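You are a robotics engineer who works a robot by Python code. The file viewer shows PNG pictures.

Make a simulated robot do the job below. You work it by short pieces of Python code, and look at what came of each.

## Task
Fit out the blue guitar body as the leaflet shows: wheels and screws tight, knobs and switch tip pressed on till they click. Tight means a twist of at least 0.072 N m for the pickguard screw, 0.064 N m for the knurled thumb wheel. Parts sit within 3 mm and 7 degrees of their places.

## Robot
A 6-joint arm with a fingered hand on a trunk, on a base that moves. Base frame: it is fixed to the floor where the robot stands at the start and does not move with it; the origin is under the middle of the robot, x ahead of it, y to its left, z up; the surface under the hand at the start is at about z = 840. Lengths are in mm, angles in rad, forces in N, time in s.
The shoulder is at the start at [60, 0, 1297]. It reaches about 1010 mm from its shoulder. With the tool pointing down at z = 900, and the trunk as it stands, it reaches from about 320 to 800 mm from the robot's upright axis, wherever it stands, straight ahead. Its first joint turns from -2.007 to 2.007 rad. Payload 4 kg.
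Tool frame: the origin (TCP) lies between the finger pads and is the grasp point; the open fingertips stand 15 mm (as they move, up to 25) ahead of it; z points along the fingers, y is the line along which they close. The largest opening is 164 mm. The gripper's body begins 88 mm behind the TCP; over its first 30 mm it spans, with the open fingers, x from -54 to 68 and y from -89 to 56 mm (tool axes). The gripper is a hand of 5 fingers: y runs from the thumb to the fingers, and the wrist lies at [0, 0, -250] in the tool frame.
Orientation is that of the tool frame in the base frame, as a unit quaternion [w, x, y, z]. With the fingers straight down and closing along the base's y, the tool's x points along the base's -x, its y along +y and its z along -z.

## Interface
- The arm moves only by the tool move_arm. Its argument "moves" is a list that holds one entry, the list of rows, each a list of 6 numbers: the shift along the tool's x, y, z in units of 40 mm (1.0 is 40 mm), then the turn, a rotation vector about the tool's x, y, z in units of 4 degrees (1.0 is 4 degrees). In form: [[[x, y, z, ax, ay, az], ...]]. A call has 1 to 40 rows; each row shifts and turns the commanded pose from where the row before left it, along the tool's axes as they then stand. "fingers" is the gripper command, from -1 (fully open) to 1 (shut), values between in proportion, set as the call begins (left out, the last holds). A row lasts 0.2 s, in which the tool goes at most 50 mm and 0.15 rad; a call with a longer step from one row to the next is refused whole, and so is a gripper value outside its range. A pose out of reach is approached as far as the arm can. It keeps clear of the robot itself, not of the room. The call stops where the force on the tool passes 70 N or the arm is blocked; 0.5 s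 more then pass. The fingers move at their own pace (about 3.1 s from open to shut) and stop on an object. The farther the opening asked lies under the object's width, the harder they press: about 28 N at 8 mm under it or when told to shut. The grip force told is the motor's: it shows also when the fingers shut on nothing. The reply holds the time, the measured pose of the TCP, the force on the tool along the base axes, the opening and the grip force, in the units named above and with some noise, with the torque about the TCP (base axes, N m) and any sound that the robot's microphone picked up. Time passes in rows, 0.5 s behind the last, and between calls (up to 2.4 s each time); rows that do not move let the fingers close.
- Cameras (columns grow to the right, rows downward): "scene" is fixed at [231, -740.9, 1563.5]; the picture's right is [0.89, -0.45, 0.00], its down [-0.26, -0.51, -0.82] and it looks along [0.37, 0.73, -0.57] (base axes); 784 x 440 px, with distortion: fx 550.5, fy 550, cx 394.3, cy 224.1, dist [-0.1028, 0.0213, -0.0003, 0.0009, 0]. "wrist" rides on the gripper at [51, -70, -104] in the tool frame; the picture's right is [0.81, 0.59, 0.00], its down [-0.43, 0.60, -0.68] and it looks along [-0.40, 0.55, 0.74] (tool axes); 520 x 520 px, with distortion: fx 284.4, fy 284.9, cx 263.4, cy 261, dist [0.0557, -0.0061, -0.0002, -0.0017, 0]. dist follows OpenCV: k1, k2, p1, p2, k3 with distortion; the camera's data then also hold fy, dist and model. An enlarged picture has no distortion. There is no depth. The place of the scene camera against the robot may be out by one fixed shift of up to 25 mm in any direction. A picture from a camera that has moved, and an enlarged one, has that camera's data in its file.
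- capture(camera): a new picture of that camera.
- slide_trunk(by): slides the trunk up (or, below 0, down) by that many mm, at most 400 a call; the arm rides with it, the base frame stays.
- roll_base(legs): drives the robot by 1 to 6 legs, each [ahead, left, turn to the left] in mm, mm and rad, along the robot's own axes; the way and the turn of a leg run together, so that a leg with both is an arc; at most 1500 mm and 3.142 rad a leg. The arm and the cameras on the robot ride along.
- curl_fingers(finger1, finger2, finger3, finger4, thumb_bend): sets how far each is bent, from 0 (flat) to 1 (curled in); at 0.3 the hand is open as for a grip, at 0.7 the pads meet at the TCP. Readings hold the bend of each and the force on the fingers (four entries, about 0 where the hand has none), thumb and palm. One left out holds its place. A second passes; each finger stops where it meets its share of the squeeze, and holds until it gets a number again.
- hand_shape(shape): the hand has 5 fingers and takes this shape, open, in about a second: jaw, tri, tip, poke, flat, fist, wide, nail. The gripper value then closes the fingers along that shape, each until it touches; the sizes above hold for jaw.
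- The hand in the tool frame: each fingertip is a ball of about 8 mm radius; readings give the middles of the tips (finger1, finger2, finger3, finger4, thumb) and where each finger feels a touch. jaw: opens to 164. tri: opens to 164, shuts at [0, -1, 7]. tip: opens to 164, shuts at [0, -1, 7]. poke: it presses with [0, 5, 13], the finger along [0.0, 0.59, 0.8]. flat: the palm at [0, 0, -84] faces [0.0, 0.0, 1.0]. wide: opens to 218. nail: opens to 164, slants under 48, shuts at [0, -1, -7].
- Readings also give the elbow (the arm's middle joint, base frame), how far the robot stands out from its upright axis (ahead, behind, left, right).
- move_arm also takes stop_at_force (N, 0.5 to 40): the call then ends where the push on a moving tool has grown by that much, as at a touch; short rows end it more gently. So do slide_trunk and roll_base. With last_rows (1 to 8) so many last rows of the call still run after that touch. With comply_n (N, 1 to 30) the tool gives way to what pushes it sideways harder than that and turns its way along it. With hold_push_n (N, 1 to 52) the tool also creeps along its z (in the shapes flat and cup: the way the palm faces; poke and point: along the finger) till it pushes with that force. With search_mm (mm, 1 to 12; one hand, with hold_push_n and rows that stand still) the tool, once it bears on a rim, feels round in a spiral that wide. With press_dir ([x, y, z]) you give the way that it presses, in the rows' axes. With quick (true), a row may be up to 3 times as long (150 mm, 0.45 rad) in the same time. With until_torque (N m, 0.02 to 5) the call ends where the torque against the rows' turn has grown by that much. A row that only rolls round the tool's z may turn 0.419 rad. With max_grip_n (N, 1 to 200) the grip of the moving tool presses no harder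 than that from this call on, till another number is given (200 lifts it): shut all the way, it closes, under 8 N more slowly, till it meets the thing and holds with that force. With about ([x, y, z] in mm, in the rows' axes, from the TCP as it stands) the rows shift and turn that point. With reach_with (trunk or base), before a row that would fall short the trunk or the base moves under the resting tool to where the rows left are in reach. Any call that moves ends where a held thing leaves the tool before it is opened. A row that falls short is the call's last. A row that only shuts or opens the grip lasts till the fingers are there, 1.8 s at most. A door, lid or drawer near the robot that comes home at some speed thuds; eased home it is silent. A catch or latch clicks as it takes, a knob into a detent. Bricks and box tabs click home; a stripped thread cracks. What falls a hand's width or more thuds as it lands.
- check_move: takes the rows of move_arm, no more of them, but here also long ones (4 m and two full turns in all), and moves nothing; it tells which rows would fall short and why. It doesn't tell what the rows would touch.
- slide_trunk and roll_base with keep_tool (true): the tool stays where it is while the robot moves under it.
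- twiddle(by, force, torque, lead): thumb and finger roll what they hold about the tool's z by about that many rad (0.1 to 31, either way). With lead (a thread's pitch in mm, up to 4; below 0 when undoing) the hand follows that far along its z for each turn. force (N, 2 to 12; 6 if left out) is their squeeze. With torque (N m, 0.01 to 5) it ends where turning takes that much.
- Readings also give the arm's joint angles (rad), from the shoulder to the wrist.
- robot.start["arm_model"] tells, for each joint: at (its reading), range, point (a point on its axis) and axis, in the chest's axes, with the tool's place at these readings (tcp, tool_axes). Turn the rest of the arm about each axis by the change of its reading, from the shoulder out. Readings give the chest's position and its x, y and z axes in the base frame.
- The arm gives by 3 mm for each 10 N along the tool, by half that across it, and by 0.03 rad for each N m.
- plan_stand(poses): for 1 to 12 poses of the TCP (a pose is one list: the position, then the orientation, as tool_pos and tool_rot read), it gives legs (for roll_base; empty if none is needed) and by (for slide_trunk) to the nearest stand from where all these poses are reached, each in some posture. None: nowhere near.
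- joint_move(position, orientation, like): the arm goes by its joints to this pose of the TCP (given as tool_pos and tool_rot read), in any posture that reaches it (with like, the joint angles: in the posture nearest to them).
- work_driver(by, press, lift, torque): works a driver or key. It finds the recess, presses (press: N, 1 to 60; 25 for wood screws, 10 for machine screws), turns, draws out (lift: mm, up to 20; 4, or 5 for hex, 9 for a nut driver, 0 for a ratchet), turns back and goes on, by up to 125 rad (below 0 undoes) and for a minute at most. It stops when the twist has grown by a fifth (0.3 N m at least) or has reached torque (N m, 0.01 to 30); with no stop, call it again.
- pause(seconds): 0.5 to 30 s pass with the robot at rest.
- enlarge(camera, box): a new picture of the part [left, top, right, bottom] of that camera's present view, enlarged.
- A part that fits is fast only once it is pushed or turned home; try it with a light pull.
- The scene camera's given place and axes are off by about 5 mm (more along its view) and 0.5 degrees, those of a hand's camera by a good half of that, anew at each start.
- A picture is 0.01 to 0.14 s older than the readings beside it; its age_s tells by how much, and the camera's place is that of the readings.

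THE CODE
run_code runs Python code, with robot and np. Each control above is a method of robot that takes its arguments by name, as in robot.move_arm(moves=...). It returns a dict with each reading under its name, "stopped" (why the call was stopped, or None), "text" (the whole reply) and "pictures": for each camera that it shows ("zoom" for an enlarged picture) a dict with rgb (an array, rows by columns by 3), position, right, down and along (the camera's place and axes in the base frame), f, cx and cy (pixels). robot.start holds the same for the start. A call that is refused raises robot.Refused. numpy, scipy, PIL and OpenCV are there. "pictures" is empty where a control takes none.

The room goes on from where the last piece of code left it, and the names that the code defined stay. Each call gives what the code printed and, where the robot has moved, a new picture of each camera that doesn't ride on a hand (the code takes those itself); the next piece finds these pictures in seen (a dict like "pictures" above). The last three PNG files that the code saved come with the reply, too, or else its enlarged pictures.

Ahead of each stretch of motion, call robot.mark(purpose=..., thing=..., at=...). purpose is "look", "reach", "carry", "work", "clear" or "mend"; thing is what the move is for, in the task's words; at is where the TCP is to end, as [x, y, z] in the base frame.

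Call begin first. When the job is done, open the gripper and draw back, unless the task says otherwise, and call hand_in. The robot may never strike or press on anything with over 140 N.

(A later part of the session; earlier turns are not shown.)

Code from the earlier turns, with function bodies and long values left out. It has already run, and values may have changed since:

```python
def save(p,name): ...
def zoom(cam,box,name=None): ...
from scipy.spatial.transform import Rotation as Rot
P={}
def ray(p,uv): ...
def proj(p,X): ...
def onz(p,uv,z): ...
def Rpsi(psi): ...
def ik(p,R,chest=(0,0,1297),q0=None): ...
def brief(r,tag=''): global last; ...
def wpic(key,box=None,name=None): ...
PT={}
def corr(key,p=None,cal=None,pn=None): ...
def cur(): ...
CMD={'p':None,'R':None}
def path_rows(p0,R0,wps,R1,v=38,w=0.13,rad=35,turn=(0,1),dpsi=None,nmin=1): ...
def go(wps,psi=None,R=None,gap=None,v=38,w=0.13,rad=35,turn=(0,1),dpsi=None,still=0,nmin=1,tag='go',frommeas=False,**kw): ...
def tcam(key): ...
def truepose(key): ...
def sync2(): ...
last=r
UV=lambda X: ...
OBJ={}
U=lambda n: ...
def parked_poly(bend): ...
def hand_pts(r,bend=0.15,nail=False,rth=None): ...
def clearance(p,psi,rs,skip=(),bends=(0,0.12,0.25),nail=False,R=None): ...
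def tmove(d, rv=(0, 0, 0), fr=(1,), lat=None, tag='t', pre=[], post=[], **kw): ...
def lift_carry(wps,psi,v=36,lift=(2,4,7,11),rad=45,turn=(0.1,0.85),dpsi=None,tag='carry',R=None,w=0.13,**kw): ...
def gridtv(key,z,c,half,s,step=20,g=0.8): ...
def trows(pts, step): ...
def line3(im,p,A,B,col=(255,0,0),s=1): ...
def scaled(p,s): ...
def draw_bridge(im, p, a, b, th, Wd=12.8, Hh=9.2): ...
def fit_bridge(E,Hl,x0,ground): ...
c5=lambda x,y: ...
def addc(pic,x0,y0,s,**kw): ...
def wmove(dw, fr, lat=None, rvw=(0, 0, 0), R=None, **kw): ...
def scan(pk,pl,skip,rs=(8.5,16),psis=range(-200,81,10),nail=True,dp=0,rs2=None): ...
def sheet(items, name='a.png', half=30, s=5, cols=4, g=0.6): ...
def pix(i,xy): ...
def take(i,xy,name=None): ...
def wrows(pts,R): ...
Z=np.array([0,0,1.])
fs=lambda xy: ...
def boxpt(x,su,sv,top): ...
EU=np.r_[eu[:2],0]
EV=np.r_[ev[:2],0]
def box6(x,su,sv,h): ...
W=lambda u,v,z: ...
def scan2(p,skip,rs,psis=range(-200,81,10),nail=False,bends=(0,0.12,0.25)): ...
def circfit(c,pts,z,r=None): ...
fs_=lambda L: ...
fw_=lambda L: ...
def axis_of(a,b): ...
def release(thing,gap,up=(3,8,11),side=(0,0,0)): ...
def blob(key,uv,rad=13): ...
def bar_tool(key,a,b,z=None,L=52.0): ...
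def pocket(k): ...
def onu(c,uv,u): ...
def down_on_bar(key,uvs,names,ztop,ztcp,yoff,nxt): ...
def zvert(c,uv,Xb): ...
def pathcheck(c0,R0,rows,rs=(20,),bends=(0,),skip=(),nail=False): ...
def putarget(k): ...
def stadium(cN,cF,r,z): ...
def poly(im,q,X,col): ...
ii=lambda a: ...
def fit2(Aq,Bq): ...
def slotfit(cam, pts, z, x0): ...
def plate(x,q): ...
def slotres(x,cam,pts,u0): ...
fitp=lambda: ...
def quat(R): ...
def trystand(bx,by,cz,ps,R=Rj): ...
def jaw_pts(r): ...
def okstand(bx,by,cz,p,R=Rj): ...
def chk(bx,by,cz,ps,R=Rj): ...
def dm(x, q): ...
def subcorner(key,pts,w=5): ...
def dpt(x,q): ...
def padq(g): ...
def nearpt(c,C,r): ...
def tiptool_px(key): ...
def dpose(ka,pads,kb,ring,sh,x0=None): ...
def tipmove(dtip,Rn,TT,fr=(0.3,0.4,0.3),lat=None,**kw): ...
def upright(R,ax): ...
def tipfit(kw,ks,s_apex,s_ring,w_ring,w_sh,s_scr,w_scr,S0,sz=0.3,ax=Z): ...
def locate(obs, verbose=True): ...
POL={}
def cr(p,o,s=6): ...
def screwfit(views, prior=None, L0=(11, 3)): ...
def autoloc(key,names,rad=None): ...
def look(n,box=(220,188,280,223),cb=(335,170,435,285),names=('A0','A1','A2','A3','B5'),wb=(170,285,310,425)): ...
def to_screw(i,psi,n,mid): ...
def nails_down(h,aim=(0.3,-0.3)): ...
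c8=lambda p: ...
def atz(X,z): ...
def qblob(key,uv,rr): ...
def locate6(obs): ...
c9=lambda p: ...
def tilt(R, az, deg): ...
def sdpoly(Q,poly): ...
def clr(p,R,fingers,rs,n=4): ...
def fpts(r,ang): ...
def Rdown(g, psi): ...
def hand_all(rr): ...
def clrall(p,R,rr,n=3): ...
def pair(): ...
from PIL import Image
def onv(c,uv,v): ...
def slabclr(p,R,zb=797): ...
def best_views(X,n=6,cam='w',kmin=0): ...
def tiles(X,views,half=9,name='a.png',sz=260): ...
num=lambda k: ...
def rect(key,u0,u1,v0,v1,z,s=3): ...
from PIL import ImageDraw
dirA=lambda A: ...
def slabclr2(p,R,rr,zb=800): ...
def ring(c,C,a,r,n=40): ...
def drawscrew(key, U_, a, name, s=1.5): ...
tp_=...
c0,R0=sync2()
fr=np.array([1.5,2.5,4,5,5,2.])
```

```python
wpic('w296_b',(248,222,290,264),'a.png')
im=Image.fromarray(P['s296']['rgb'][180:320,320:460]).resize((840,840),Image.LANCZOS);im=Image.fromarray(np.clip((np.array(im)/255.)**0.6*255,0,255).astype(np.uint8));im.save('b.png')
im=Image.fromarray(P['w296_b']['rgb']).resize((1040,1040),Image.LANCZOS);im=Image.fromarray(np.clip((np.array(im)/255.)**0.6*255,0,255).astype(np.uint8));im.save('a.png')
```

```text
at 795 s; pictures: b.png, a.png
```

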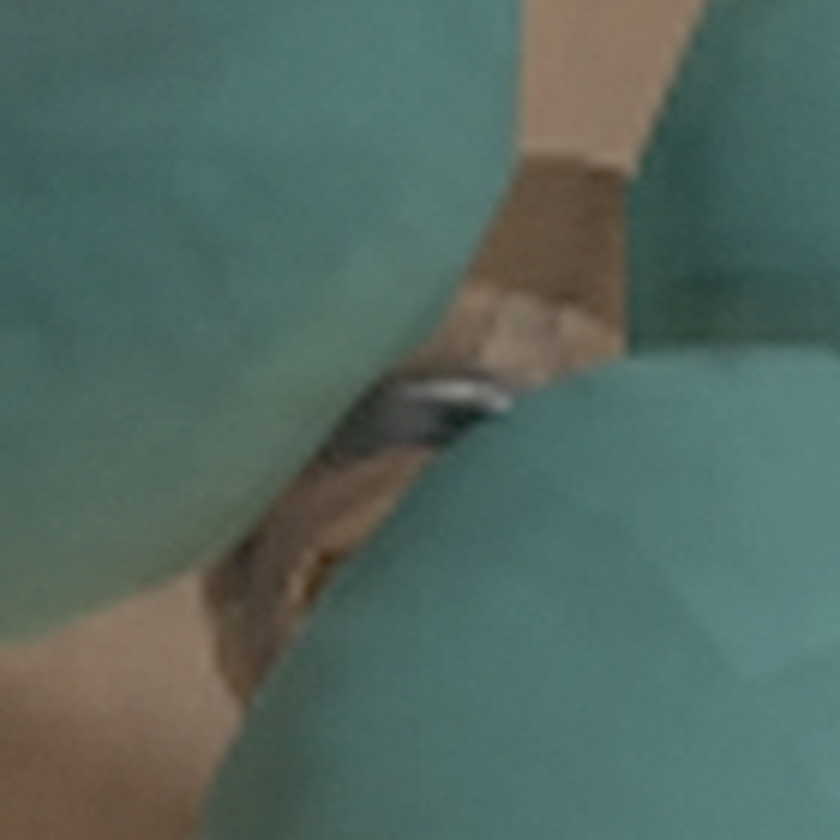

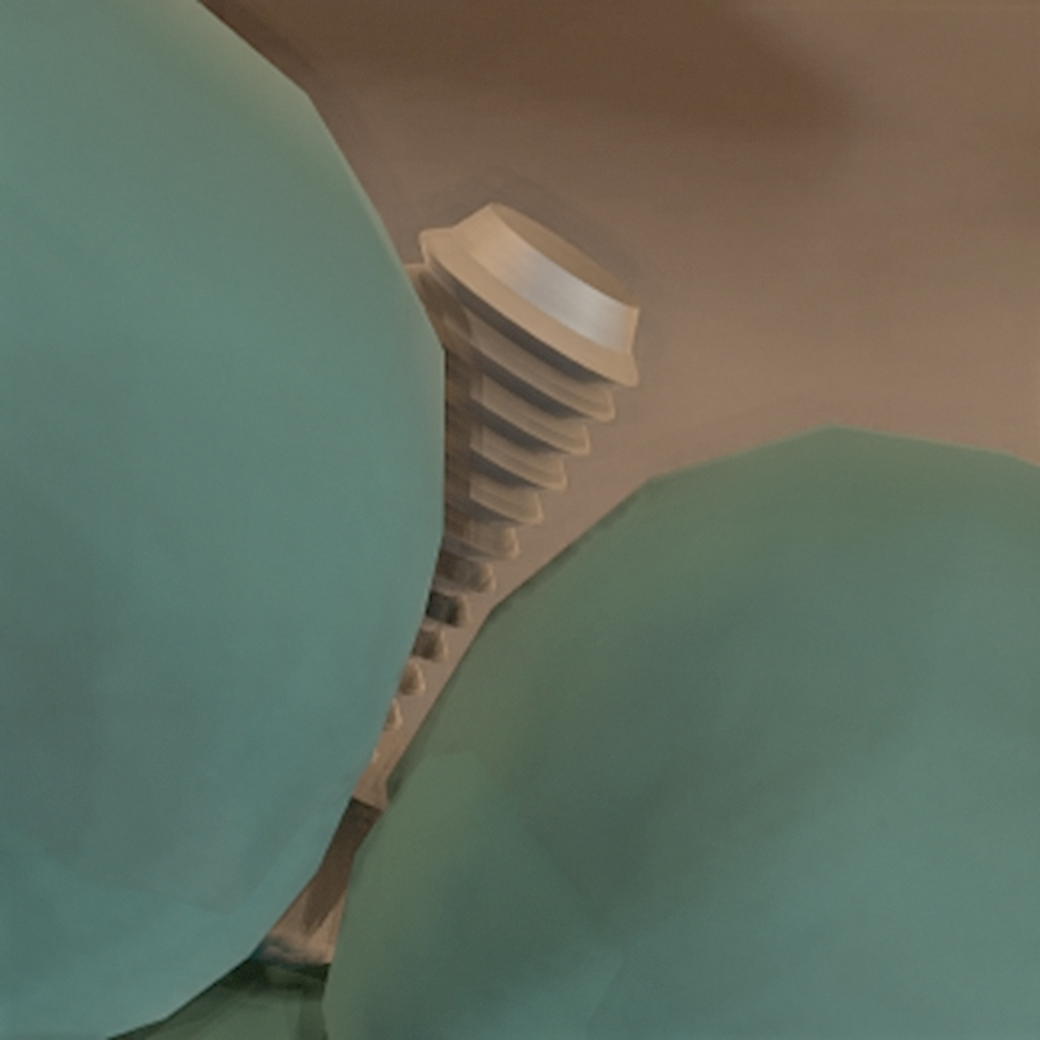

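```python
t=tcam('w296_b');pos=np.array(t['position'])
d0=ray(t,(565.5/2-0.25,257/2-0.25));d1=ray(t,((565.5-236)/2-0.25,(257+344)/2-0.25))
e=-(d1-d0*(d1@d0));e/=np.linalg.norm(e)
ax=e*np.cos(np.radians(10.7))-d0*np.sin(np.radians(10.7));print('axis tool',ax,'droop',np.degrees(np.arcsin(ax[2])),'yaw',np.degrees(np.arctan2(ax[1],ax[0])))
tp,tR=truepose('w296_b')
for D in(130,132,134,136):
    E_=pos+d0*D;print(D,'end',E_,'head centre',E_-ax*12.0)
# scale check with the picture on the table
c=corr('w292');print('w292 dist',np.linalg.norm(tp_-c['position']),c['f'],t['f'])
cs=corr('s296')
best=[]
for D in(130,132,134,136):
    E_=pos+d0*D;U_=tp+tR@(E_-ax*9.8);print(D,proj(cs,U_+tR@ax*9.8),proj(cs,U_-tR@ax*4.4))
E_=pos+d0*134;drawscrew('s296',tp+tR@(E_-ax*9.8),tR@ax,'b.png',1.5);drawscrew('w296_b',tp+tR@(E_-ax*9.8),tR@ax,'a.png',1.5)
```

```text
axis tool [ 0.9  -0.3   0.33] droop 19.053807141976314 yaw -18.47041144319311
130 end [10.35 -2.88  0.63] head centre [-0.4   0.71 -3.29]
132 end [ 9.69 -1.89  2.23] head centre [-1.07  1.7  -1.68]
134 end [ 9.02 -0.9   3.84] head centre [-1.74  2.69 -0.08]
136 end [8.35 0.09 5.44] head centre [-2.41  3.68  1.52]
w292 dist 129.7621492429448 1849.5 3523.7
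130 [415.06 205.78] [395.85 278.14]
132 [418.68 225.05] [399.52 297.72]
134 [422.29 244.33] [403.19 317.31]
136 [425.9  263.61] [406.86 336.9 ]
at 795 s; pictures: b.png, a.png
```

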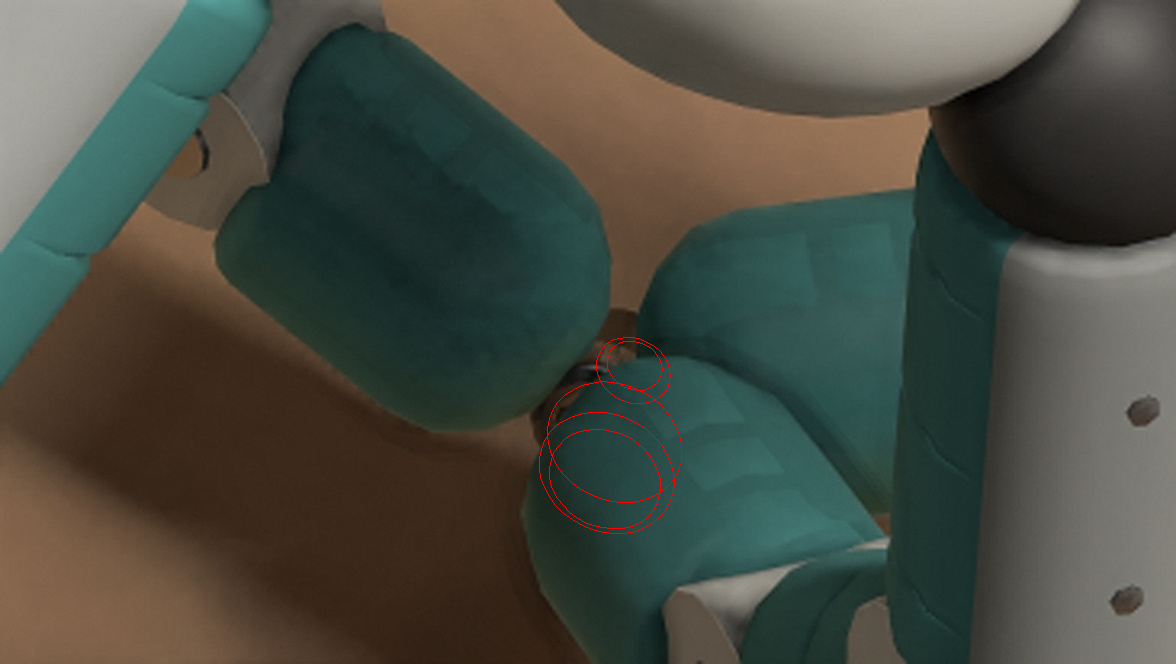

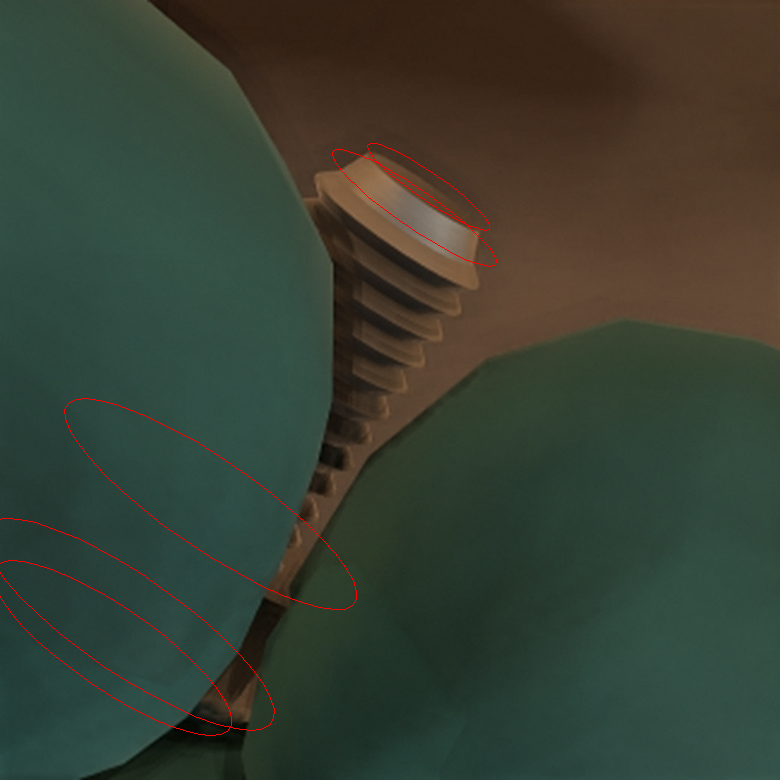

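```python
SE=np.array([9.9,-2.2,1.8]);SA=ax.copy()
print(np.round([a for a,b,r_,z in OBJ['body']]).tolist())
im=Image.fromarray(rect('s290_c',-230,280,380,760,888.8,1.8));d=ImageDraw.Draw(im)
for u in range(-220,281,40): d.line([((280-u)*1.8,0),((280-u)*1.8,8)],fill=(255,0,0));d.text(((280-u)*1.8+2,8),str(u),fill=(255,0,0))
for v in range(400,761,40): d.line([(0,(760-v)*1.8),(8,(760-v)*1.8)],fill=(255,0,0));d.text((10,(760-v)*1.8-5),str(v),fill=(255,0,0))
im.save('a.png')
P['s297']=zoom('scene',(205,140,455,300))
im=Image.fromarray(rect('s297',-230,280,380,760,888.8,1.8));d=ImageDraw.Draw(im)
for u in range(-220,281,40): d.line([((280-u)*1.8,0),((280-u)*1.8,8)],fill=(255,0,0));d.text(((280-u)*1.8+2,8),str(u),fill=(255,0,0))
for v in range(400,761,40): d.line([(0,(760-v)*1.8),(8,(760-v)*1.8)],fill=(255,0,0));d.text((10,(760-v)*1.8-5),str(v),fill=(255,0,0))
im.save('a.png')
```

```text
[[-87.0, 695.0], [-122.0, 692.0], [-152.0, 675.0], [-171.0, 650.0], [-176.0, 628.0], [-170.0, 598.0], [-161.0, 562.0], [-167.0, 528.0], [-175.0, 496.0], [-173.0, 473.0], [-157.0, 447.0], [-126.0, 429.0], [-87.0, 425.0], [-44.0, 433.0], [-4.0, 453.0], [22.0, 471.0], [47.0, 475.0], [78.0, 465.0], [116.0, 455.0], [154.0, 462.0], [179.0, 487.0], [187.0, 525.0], [187.0, 595.0], [179.0, 634.0], [154.0, 657.0], [111.0, 663.0], [47.0, 645.0], [10.0, 651.0], [-36.0, 678.0]]
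at 795 s; pictures: a.png
```

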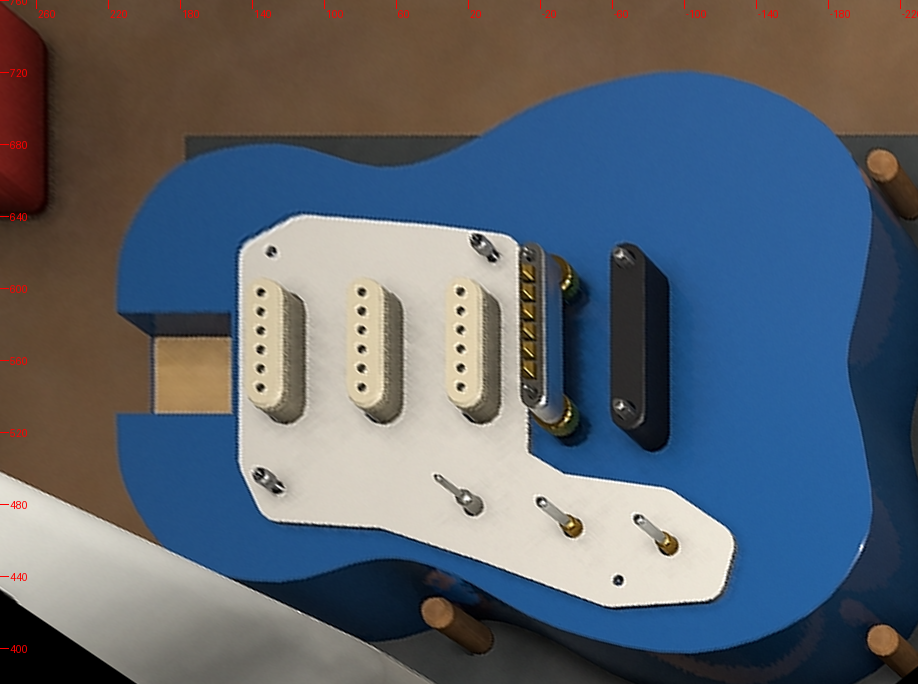

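```python
HF=PT['t_FL'].copy();HF[2]=891.3
AZ=15.;GAM=25.5
yawS=np.degrees(np.arctan2(SA[1],SA[0]))
psiV=25.1-(AZ+90-yawS);RV=tilt(Rpsi(psiV),AZ,GAM)
aw=RV@SA;print(psiV,'screw az %.1f elev %.1f'%(np.degrees(np.arctan2(aw@EV,aw@EU)),np.degrees(np.arcsin(-aw[2]))))
DA=dirA(AZ);LA=dirA(AZ+90)
Eend=HF+0.9*DA-1.0*Z;pend=Eend-RV@SE;print('end TCP',UV(pend))
print(clearance(pend,0,(10.3,),bends=(0,0.2),nail=True,R=RV),clearance(pend+7*DA+1*Z,0,(10.3,16),bends=(0,),nail=True,R=RV))
for bd in(0,0.2):
    X,rad=hand_pts(10.3,bd,True)['f1'];Wp=X@RV.T+pend;print(bd,UV(Wp[-1]),(Wp[:,2]-rad).min())
phov=HF-3*DA+9*Z-RV@SE
c0,R0=sync2()
def path2(p0,R0,wps,Rfun,v=38,rad=60):
    rows=path_rows(p0,R0,wps,R0,v,0.13,rad);ps=[np.array(p0,float)]
    for r_ in rows: ps.append(ps[-1]+R0@np.array(r_[:3])*40)
    return ps
def rows_from(ps,Rs):
    return [[float(a) for a in np.r_[Rs[i].T@(ps[i+1]-ps[i])/40,np.degrees(Rot.from_matrix(Rs[i].T@Rs[i+1]).as_rotvec())/4]] for i in range(len(ps)-1)]
ps=path2(c0,R0,[W(-556,420,925),W(-380,475,940),W(95,609,942),phov+14*Z],None)
ps+=[phov+8*Z,phov+3*Z,phov]
n=len(ps);sm=lambda x:(lambda t:t*t*(3-2*t))(np.clip(x,0,1))
Rs=[R0]+[tilt(Rpsi(-155+(psiV+155)*sm((i-1)/(0.62*n))),AZ,GAM*sm((i-(n-10.5))/8.5)) for i in range(1,n)]
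rows=rows_from(ps,Rs);print(n,np.abs(np.array(rows)[:,3:]).max()*4)
for p,R in zip(ps[-14:],Rs[-14:]): print(UV(p),round(np.degrees(np.arccos(-R[2,2]))),clearance(p,0,(10.3,),bends=(0,0.2),nail=True,R=R)[:2])
print(robot.check_move(moves=[rows])['text'])
print(ik(pend,RV,np.array(last['chest position'])))
```

```text
-98.37041144319312 screw az 15.0 elev 44.6
end TCP [119.38 614.36 896.27]
[('f1@0.20', 'body', -10.5), ('f1@0.00', 'body', 0.3), ('th', 'plate', 2.2), ('f2', 'plate', 2.2)] [('th', 'plate', 2.4), ('f2', 'plate', 3.7), ('f2', 'body', 5.0), ('f1@0.00', 'body', 7.3)]
0 [226.16 643.98 854.49] 846.4944822355027
0.2 [207.06 638.72 851.98] 843.9789038257137
26 5.247039294158739
[-206.52  523.94  940.73] 0 [('f1@0.20', 'tail', 37.4), ('f1@0.00', 'tail', 41.1)]
[-170.03  534.23  940.88] 0 [('f1@0.20', 'tail', 29.1), ('f1@0.20', 'studs', 31.2)]
[-133.53  544.53  941.04] 0 [('f1@0.20', 'bridge', 21.2), ('f1@0.20', 'posts', 23.2)]
[-97.04 554.82 941.19] 0 [('f1@0.20', 'puA', 30.8), ('f1@0.20', 'bridge', 34.5)]
[-60.55 565.12 941.35] 0 [('th', 'bridge', 31.0), ('f2', 'bridge', 32.8)]
[-24.05 575.42 941.5 ] 2 [('f1@0.20', 'puB', 28.7), ('f3', 'bridge', 30.1)]
[ 12.44 585.71 941.65] 5 [('f1@0.20', 'puC', 27.8), ('f4@0.20', 'bridge', 31.7)]
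[ 48.94 596.   941.67] 9 [('f1@0.20', 'plate', 27.0), ('f1@0.20', 'body', 27.6)]
[ 85.35 606.07 938.84] 14 [('f1@0.20', 'body', 17.0), ('f1@0.00', 'body', 23.5)]
[109.31 612.02 926.91] 18 [('f1@0.20', 'body', -2.3), ('f1@0.00', 'body', 8.3)]
[115.61 613.35 920.27] 22 [('f1@0.20', 'body', -8.5), ('f1@0.00', 'body', 6.9)]
[115.61 613.35 914.27] 25 [('f1@0.20', 'body', -9.2), ('f1@0.00', 'body', 2.7)]
[115.61 613.35 909.27] 26 [('f1@0.20', 'body', -10.2), ('f1@0.00', 'body', 0.1)]
[115.61 613.35 906.27] 26 [('f1@0.20', 'body', -10.5), ('f1@0.00', 'body', -0.6)]
every row is in reach
fingertips at the last pose, as now bent (base frame): [[488.0, 458.0, 862.0], [513.0, 371.0, 912.0], [512.0, 359.0, 917.0], [456.0, 277.0, 947.0], [495.0, 368.0, 913.0]]
(array([-1.08,  1.21, -0.  ,  1.18, -0.3 ,  1.13,  1.41]), np.float64(1.0402345651527867e-11))
at 795 s; pictures: scene
```

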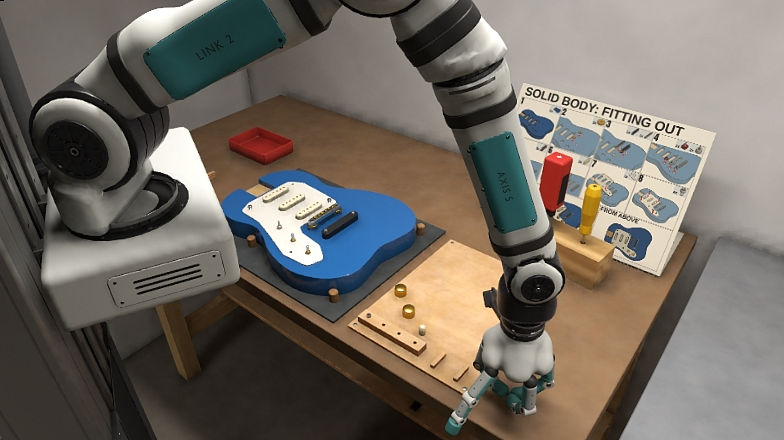

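```python
for AZ in range(15,136,10):
    psiV=25.1-(AZ+90-yawS);RV=tilt(Rpsi(psiV),AZ,GAM);DA=dirA(AZ)
    o=[]
    for bd in(0,0.1,0.2):
        cl=[x for d,z in((-3,9),(0.9,-1)) for x in clearance(HF+d*DA+z*Z-RV@SE,0,(10.3,),bends=(bd,),nail=True,R=RV) if not(x[0] in('th','f2') and x[1] in('plate','body'))]
        o.append(min(cl,key=lambda x:x[2]))
    q,e=ik(HF-RV@SE,RV,np.array(last['chest position']))
    print(AZ,round(psiV),o,q)
```

```text
15 -98 [('f1@0.00', 'body', -0.6), ('f1@0.10', 'body', -6.9), ('f1@0.20', 'body', -10.5)] [-1.08  1.21 -0.    1.18 -0.3   1.13  1.41]
25 -108 [('f1@0.00', 'body', 0.1), ('f1@0.10', 'body', -6.1), ('f1@0.20', 'body', -10.5)] [-1.06  1.23 -0.    1.13 -0.23  1.18  1.51]
35 -118 [('f1@0.00', 'body', 3.8), ('f1@0.10', 'body', -2.2), ('f1@0.20', 'body', -8.3)] [-1.03  1.25 -0.    1.08 -0.16  1.23  1.62]
45 -128 [('f1@0.00', 'body', 5.9), ('f1@0.10', 'body', -0.3), ('f1@0.20', 'body', -6.6)] [-1.01  1.27  0.    1.05 -0.1   1.26  1.73]
55 -138 [('f1@0.00', 'body', 5.6), ('f1@0.10', 'body', -0.6), ('f1@0.20', 'body', -6.9)] [-0.98  1.28 -0.    1.04 -0.03  1.27  1.84]
65 -148 [('f3', 'puC', 6.7), ('f1@0.10', 'body', 0.7), ('f1@0.20', 'body', -5.3)] [-0.96  1.28  0.    1.04  0.04  1.27  1.96]
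75 -158 [('f3', 'puC', 5.3), ('f1@0.10', 'body', 3.8), ('f1@0.20', 'body', -2.3)] [-0.93  1.27  0.    1.05  0.11  1.26  2.07]
85 -168 [('f3', 'puC', 4.1), ('f3', 'puC', 4.1), ('f1@0.20', 'body', -1.5)] [-0.91  1.25  0.    1.08  0.17  1.23  2.18]
95 -178 [('f3', 'puC', 3.3), ('f1@0.10', 'body', 2.9), ('f1@0.20', 'body', -3.2)] [-0.88  1.23 -0.    1.13  0.24  1.18  2.29]
105 -188 [('f3', 'puC', 3.2), ('f1@0.10', 'body', 0.5), ('f1@0.20', 'body', -5.8)] [-0.86  1.21 -0.    1.18  0.31  1.13  2.39]
115 -198 [('f3', 'puC', 3.6), ('f1@0.10', 'body', -0.9), ('f1@0.20', 'body', -7.1)] [-0.84  1.18  0.    1.24  0.38  1.06  2.49]
125 -208 [('f1@0.00', 'body', 1.2), ('f1@0.10', 'body', -4.6), ('f1@0.20', 'body', -10.5)] [-0.83  1.15  0.    1.31  0.45  0.99  2.58]
135 -218 [('f1@0.00', 'body', -5.7), ('f1@0.10', 'body', -10.5), ('f1@0.20', 'body', -10.5)] [-0.81  1.11  0.    1.38  0.53  0.9   2.67]
at 795 s; pictures: none, as the robot has not moved
```

```python
AZ=42.;psiV=25.1-(AZ+90-yawS);RV=tilt(Rpsi(psiV),AZ,GAM);DA=dirA(AZ);LA=dirA(AZ+90)
phov=HF-3*DA+9*Z-RV@SE
c0,R0=sync2()
p1=np.r_[phov[:2],930]
ps=path2(c0,R0,[W(-556,420,925),W(-380,475,940),W(85,600,942),p1],None)
n=len(ps)
Rs=[R0]+[tilt(Rpsi(-155+(psiV+155)*sm((i-1)/(0.62*n))),AZ,17*sm((i-(n-7))/6.)) for i in range(1,n)]
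rows=rows_from(ps,Rs)
print(min([clearance(p,0,(10.3,),bends=(0,0.2),nail=True,R=R)[0] for p,R in zip(ps[2:],Rs[2:])],key=lambda x:x[2]))
robot.mark(purpose='carry',thing='pickguard screw',at=[float(a) for a in HF-RV@SE])
CMD['p']=None
r=brief(robot.move_arm(moves=[rows]),'carry');print(last['fingertips'],last['bend'])
wpic('w298',None,'a.png');wpic('w298_b',(248,222,290,264),'b.png')
```

```text
('f1@0.20', 'body', 4.7)
carry t 800.0 pos [498.0, 367.1, 931.4] psi -124.5 zaxis [-0.088, -0.282, -0.955] F [0.0, 0.0, 0.6] T [-0.03, 0.0, 0.01] gap 88.3 grip 4.1 ff [0.1, 3.3, 2.7, 0.1, 2.6, 0.0] stopped None
    > touch: [-, [1.6, 5.4, -1.4], [-0.7, 5.9, 0.4], -, [-0.1, -3.3, -1.5]]
    > joints allow a turn about the tool's z of: [1.222, -4.538]
[[99.9, -32.8, -0.8], [6.6, 8.4, -7.7], [-7.2, 9.2, -7.4], [-101.0, -32.7, -3.3], [-0.2, -9.2, -7.9]] [0.17, 0.74, 0.74, 0.16, 0.93]
at 800 s; pictures: scene, a.png, b.png
```

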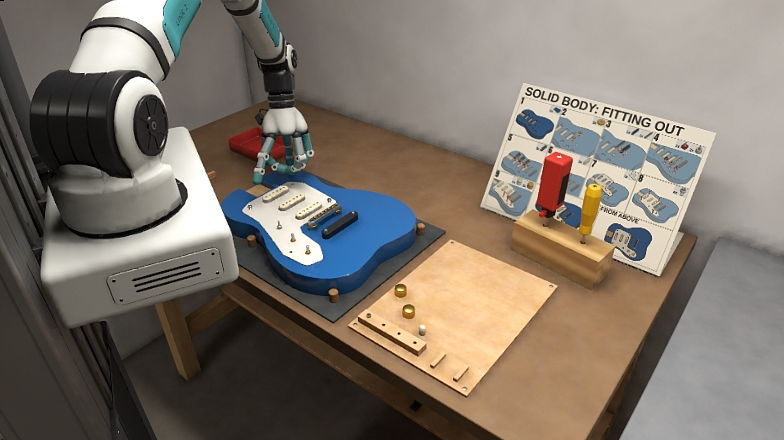

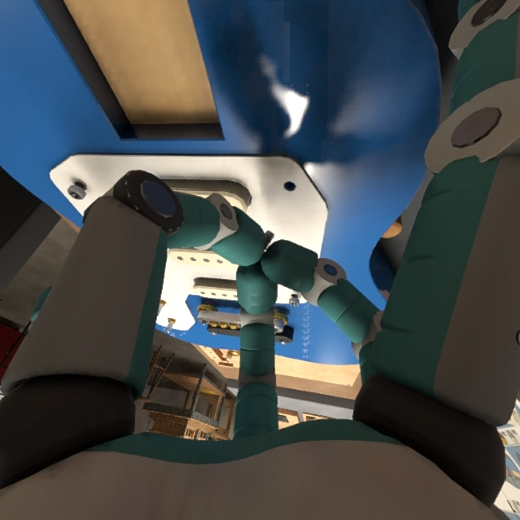

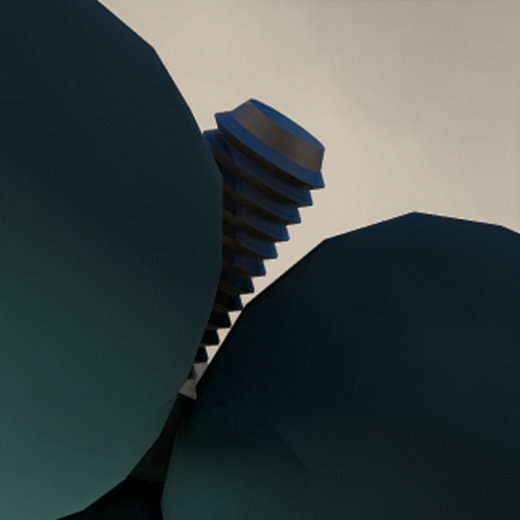

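```python
brief(robot.curl_fingers(finger1=0,finger4=0),'idle up');print(last['fingertips'],last['bend'])
wpic('w299_b',(248,222,290,264),'b.png')
```

```text
idle up t 801.5 pos [499.1, 366.2, 930.1] psi -124.5 zaxis [-0.089, -0.28, -0.956] F [0.1, 0.4, -0.3] T [0.01, -0.02, 0.02] gap 95.6 grip 4.1 ff [0.0, 2.9, 2.3, 0.0, 2.4, 0.1] stopped None
    > mean force: [-0.08, -0.01, 0.27]
    > touch: [-, [1.7, 5.3, -0.5], [-1.2, 6.3, 0.0], -, [-0.3, -4.6, -3.0]]
[[106.6, -35.1, -8.1], [6.6, 8.4, -7.7], [-7.2, 9.2, -7.4], [-108.5, -34.6, -9.1], [-0.2, -9.2, -7.9]] [0.11, 0.74, 0.74, 0.1, 0.93]
at 802 s; pictures: scene, b.png
```

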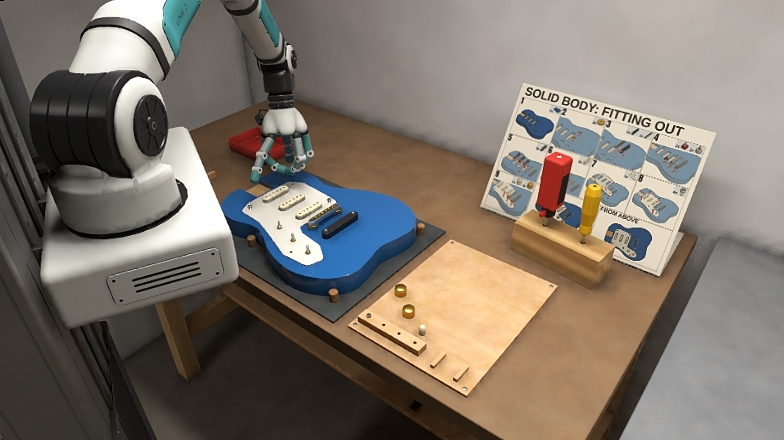

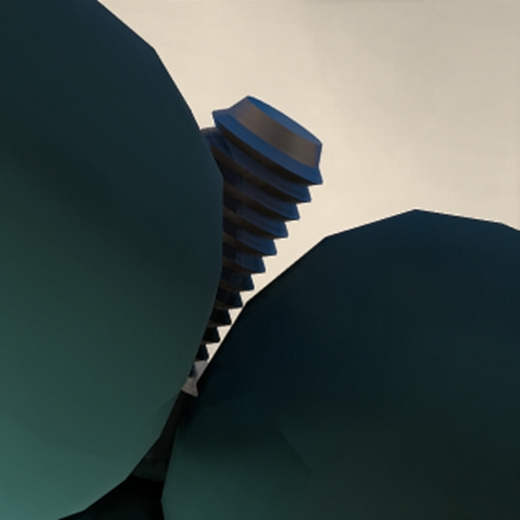

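```python
wpic('w299_a',(265,162,315,212),'a.png')
c=corr('w299_a');uv=proj(c,PT['t_FL']);print(uv);b=blob('w299_a',uv,45);print(b)
tp,tR=truepose('w299_a');hobs=onz(c,b,890.9);print('hole seen at',UV(hobs),'TCP',UV(tp),UV(cur()[0]))
```

```text
[264.51 248.99]
  blob [260.8 242.5] r 20.6 contrast -15
[260.79 242.47]
hole seen at [126.7  617.13 890.9 ] TCP [122.61 605.86 929.61] [119.9  607.31 930.1 ]
at 802 s; pictures: a.png
```

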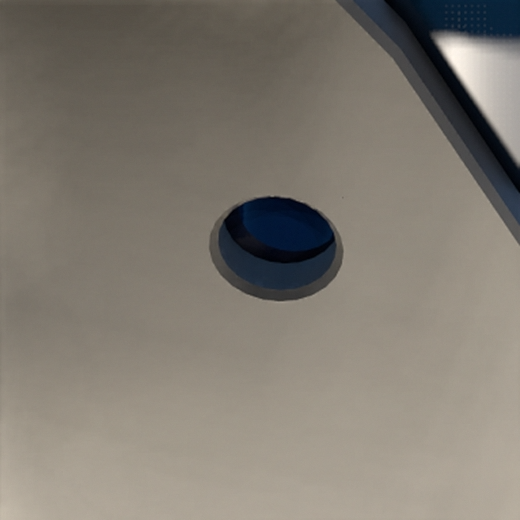

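```python
hobs=onz(c,(277,243),890.9);print(UV(hobs),np.linalg.norm(onz(c,(218,243),890.9)-onz(c,(336,243),890.9)))
c0,R0=sync2()
tg=phov+(hobs-PT['t_FL'])+(c0-tp)
print(UV(tg),UV(phov))
r=go([tg],R=RV,v=8,w=0.05,turn=(0,0.9),tag='hover',stop_at_force=3)
wpic('w300',(245,190,305,260),'a.png');wpic('w300_f',None,'c.png');P['s300']=zoom('scene',(263,172,303,195),'b.png')
```

```text
[126.68 617.96 890.9 ] 5.991149553614996
[117.61 610.32 906.51] [118.56 608.94 906.27]
hover t 803.1 pos [505.3, 363.7, 906.8] psi -123.6 zaxis [-0.119, -0.411, -0.904] F [0.0, -0.1, 0.1] T [0.0, 0.02, 0.0] gap 95.7 grip 3.4 ff [0.0, 2.7, 2.3, 0.0, 2.4, 0.0] stopped None
    > touch: [-, [1.4, 5.0, -0.4], [-1.5, 5.8, 0.1], -, [0.1, -4.1, -1.6]]
    > joints allow a turn about the tool's z of: [1.222, -4.712]
    err [ 2.51 -1.7   0.29]
at 803 s; pictures: scene, a.png, c.png, b.png
```

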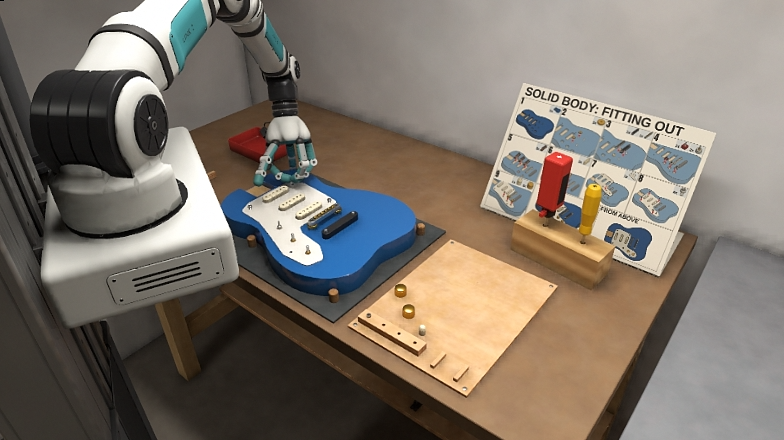

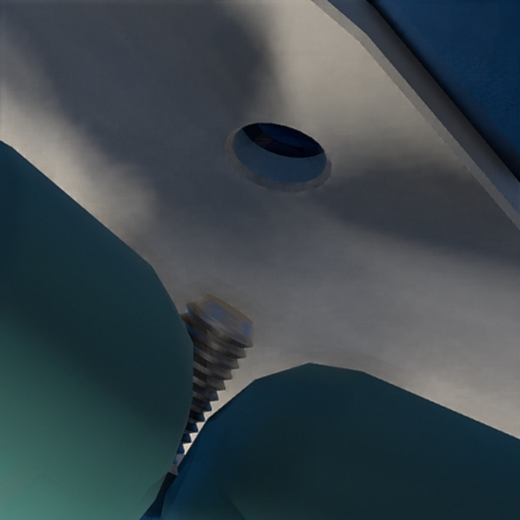

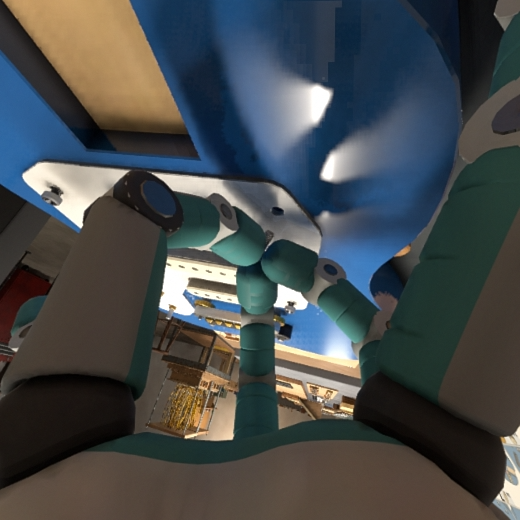

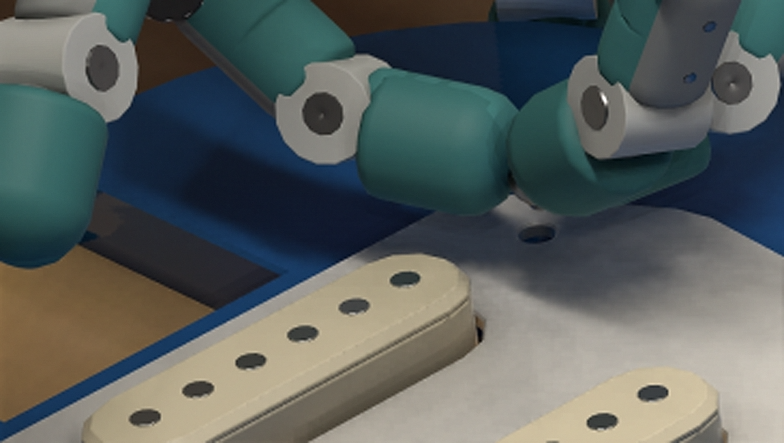

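```python
wpic('w300_p',(160,250,250,310),'a.png');wpic('w300_n',(30,175,80,220),'b.png');wpic('w300_b',(248,222,290,264),'c.png')
c=corr('w300_p');print({n:np.round(proj(c,POL[n])).tolist() for n in POL})
print(proj(corr('w300_n'),np.r_[PT['t_NL'][:2],899.2]),proj(corr('w300'),PT['t_FL']))
im=Image.fromarray(P['s300']['rgb'][150:270,470:590]).resize((720,720),Image.LANCZOS);im=Image.fromarray(np.clip((np.array(im)/255.)**0.6*255,0,255).astype(np.uint8));im.save('b.png')
```

```text
{'A0': [207.0, 330.0], 'A1': [271.0, 343.0], 'A2': [335.0, 355.0], 'A3': [399.0, 368.0], 'A4': [466.0, 381.0], 'A5': [535.0, 395.0], 'B0': [46.0, 163.0], 'B1': [122.0, 176.0], 'B2': [200.0, 190.0], 'B3': [279.0, 204.0], 'B4': [360.0, 218.0], 'B5': [445.0, 233.0], 'C0': [-220.0, -113.0], 'C1': [-125.0, -100.0], 'C5': [289.0, -45.0], 'C2': [-27.0, -87.0], 'C3': [75.0, -73.0], 'C4': [180.0, -59.0]}
[172.58 287.24] [271.91 143.18]
at 803 s; pictures: a.png, c.png, b.png
```

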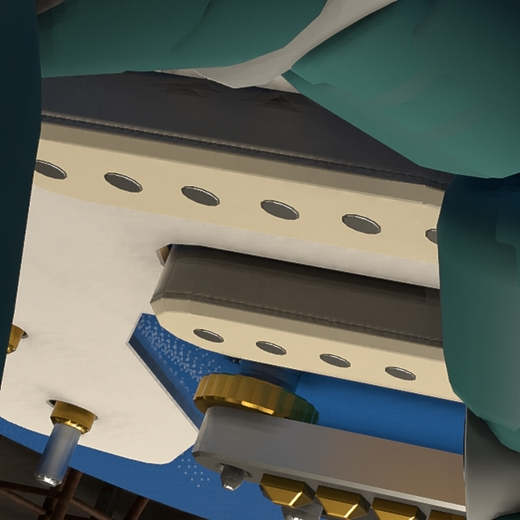

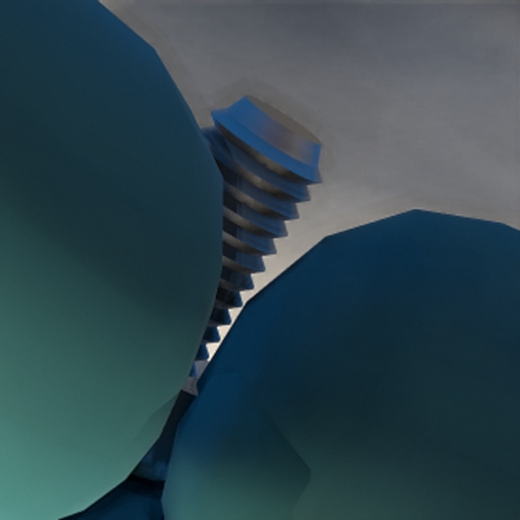

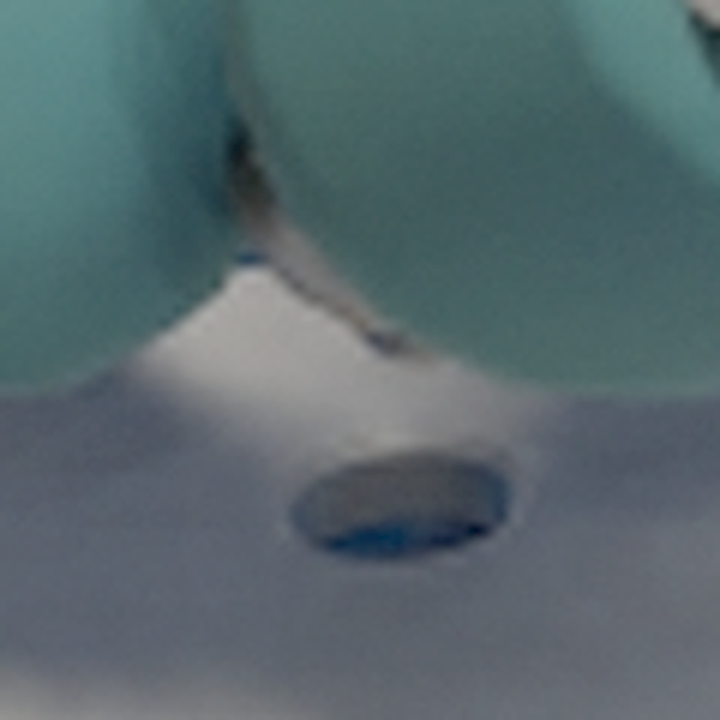

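```python
obs=[('w300',(277,156),np.r_[PT['t_FL'][:2],891.3])]*4+[('w300_p',uv,POL[n]) for n,uv in dict(B1=(123,183),B2=(200,196),B3=(280,210),B4=(361,224),A0=(208,336),A1=(271,348),A2=(335,361),A3=(400,374)).items()]
tpT,tRT=locate(obs)
t=tcam('w300_b');pos=np.array(t['position']);d0=ray(t,(285,121.5));SE=pos+d0*131.5;print(SE)
def rel(X): d=X-HF;return np.round([d@DA,d@LA,d[2]],2)
print('tip end rel hole (along,lat,up)',rel(tpT+tRT@SE),'head',rel(tpT+tRT@(SE-12*SA)),'axis',rel(HF+tRT@SA))
print(locate6(obs))
print(proj(corr('s300'),HF),proj(corr('s300'),tpT+tRT@(SE-12*SA)))
drawscrew('s300',tpT+tRT@(SE-9.8*SA),tRT@SA,'b.png',3);Image.open('b.png').crop((1400,450,1800,800)).resize((800,700)).save('b.png')
```

```text
true TCP [115.55 609.21 905.48] shift [-0.38 -0.77 -0.93] res 0.19
[10.05 -2.25  1.98]
tip end rel hole (along,lat,up) [-4.99  2.25  8.  ] head [-13.55   2.2   16.41] axis [ 0.71  0.   -0.7 ]
true TCP [115.73 609.26 905.62] shift [-0.47 -0.66 -0.68  1.01 -0.09  0.44] res 0.18
(array([502.63, 363.25, 905.62]), array([[ 0.55,  0.82, -0.12],
       [ 0.73, -0.55, -0.41],
       [-0.4 ,  0.14, -0.9 ]]))
[533.03 231.73] [536.68 182.89]
at 803 s; pictures: b.png
```

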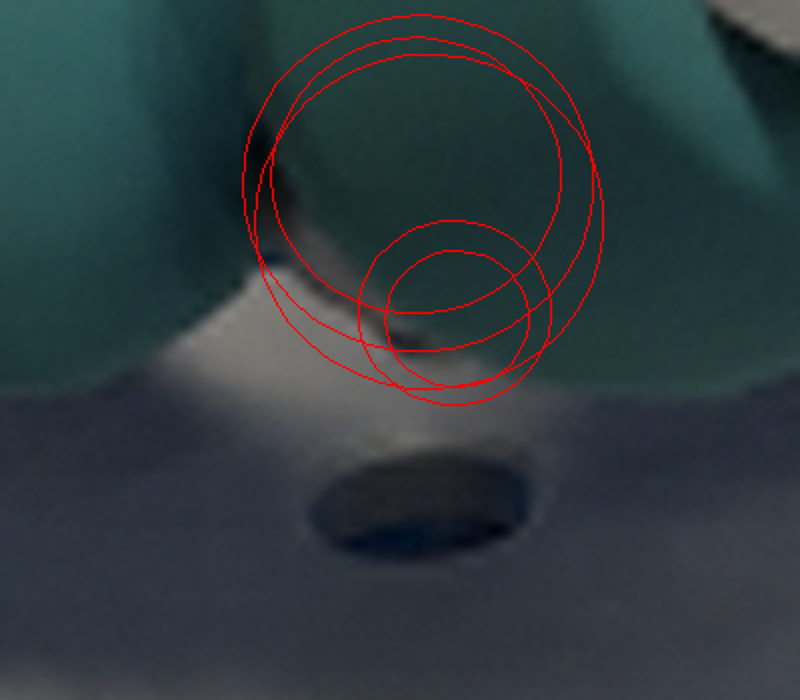

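```python
SE=pos+d0*130.3;print(SE)
def step(da,dl,dz,fr=(0.3,0.4,0.3),**kw):
    R0=cur()[1];d=da*DA+dl*LA+dz*Z
    rows=wrows([d*f for f in np.cumsum(fr)],R0)+kw.pop('post',[]);CMD['p']=None
    tag=kw.pop('tag','step');return brief(robot.move_arm(moves=[rows],**kw),tag)
def look(n):
    wpic('w%d'%n,(248,215,296,263),'a.png');wpic('w%d_p'%n,(160,255,260,335));P['s%d'%n]=zoom('scene',(280,177,300,189),'b.png')
    c=corr('w%d_p'%n);print({k:np.round(proj(c,POL[k])).tolist() for k in('B1','B2','B3','B4','A0','A1','A2','A3')},proj(corr('w%d'%n),HF))
    save(P['w%d_p'%n],'c.png')
robot.mark(purpose='carry',thing='pickguard screw',at=[float(a) for a in HF-RV@SE])
step(2.9,-1.65,-5.6,stop_at_force=2.5,tag='mouth')
look(301)
```

```text
[10.44 -2.84  1.02]
mouth t 804.2 pos [503.2, 365.8, 902.4] psi -123.6 zaxis [-0.119, -0.411, -0.904] F [0.9, -0.6, -0.1] T [0.01, 0.02, -0.03] gap 95.7 grip 3.2 ff [0.0, 2.7, 2.3, 0.0, 2.5, 0.1] stopped None
    > touch: [-, [1.3, 4.0, -1.3], [-1.6, 5.4, 0.5], -, [0.3, -3.3, -1.4]]
    > joints allow a turn about the tool's z of: [1.222, -4.712]
{'B1': [98.0, 158.0], 'B2': [168.0, 171.0], 'B3': [238.0, 184.0], 'B4': [312.0, 197.0], 'A0': [177.0, 287.0], 'A1': [234.0, 299.0], 'A2': [291.0, 310.0], 'A3': [349.0, 322.0]} [270.77 106.6 ]
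at 804 s; pictures: scene, a.png, b.png, c.png
```

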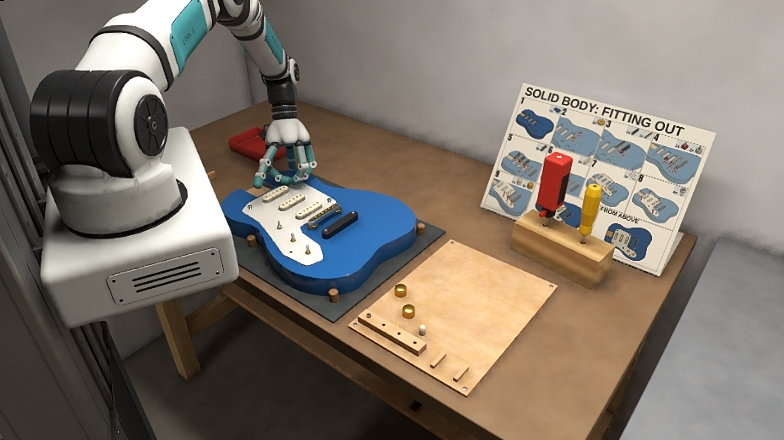

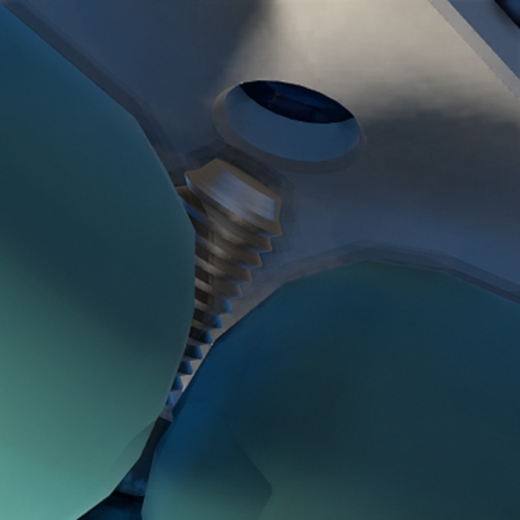

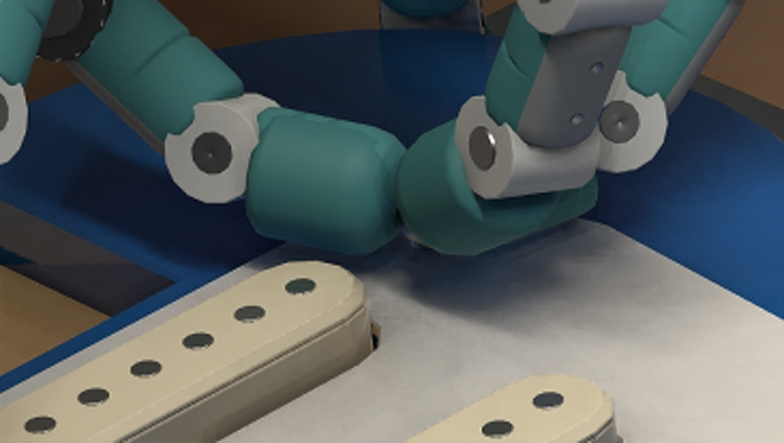

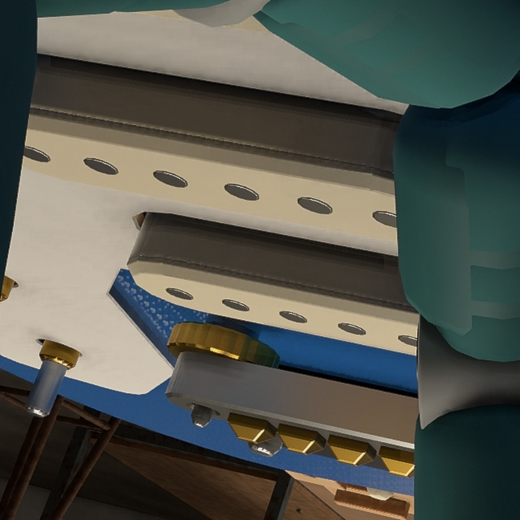

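```python
def solve(n,hole,poles,tip=None):
    obs=[('w%d'%n,hole,HF)]*4+[('w%d_p'%n,uv,POL[k]) for k,uv in poles.items()]
    tpT,tRT=locate6(obs);print('tip end rel hole (along,lat,up)',rel(tpT+tRT@SE),'head',rel(tpT+tRT@(SE-12*SA)),'TCP',rel(tpT));return tpT,tRT
tpT,tRT=solve(301,(288,125),dict(B1=(101,166),B2=(170,179),B3=(241,192),B4=(314,206),A0=(180,294),A1=(236,305),A2=(293,317),A3=(351,328)))
t=tcam('w301')
for tgt in[(0.6,0,-0.9),(-1.2,0,2.6)]:
    print(tgt,'hole should appear at',proj(t,SE-tRT.T@(tgt[0]*DA+tgt[1]*LA+tgt[2]*Z)),'tip at',proj(t,SE))
```

```text
true TCP [118.78 609.38 899.21] shift [-0.87 -0.76 -0.96  0.68 -0.12  0.65] res 0.3
tip end rel hole (along,lat,up) [-1.54 -0.24  2.38] head [-10.12  -0.28  10.77] TCP [-10.88  -0.87   7.91]
(0.6, 0, -0.9) hole should appear at [236.5  203.95] tip at [249.34 181.53]
(-1.2, 0, 2.6) hole should appear at [279.5  121.01] tip at [249.34 181.53]
at 804 s; pictures: none, as the robot has not moved
```

```python
step(2.0,0.2,-3.1,fr=(0.25,0.25,0.2,0.15,0.15),stop_at_force=2.0,tag='tip in',post=[[0.]*6]*2)
look(302)
```

```text
tip in t 805.7 pos [503.8, 369.0, 898.9] psi -123.6 zaxis [-0.119, -0.411, -0.904] F [0.0, -0.9, -0.4] T [0.0, 0.0, -0.02] gap 95.7 grip 3.5 ff [0.0, 2.8, 2.3, 0.0, 2.4, 0.0] stopped None
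    > mean force: [0.0, -0.1, 0.12]
    > touch: [-, [0.4, 5.5, -0.9], [-0.5, 5.4, 0.1], -, [-0.3, -4.2, -1.4]]
    > joints allow a turn about the tool's z of: [1.222, -4.712]
{'B1': [78.0, 192.0], 'B2': [148.0, 205.0], 'B3': [218.0, 219.0], 'B4': [291.0, 232.0], 'A0': [161.0, 314.0], 'A1': [218.0, 326.0], 'A2': [275.0, 338.0], 'A3': [332.0, 350.0]} [202.29 214.75]
at 806 s; pictures: scene, a.png, b.png, c.png
```

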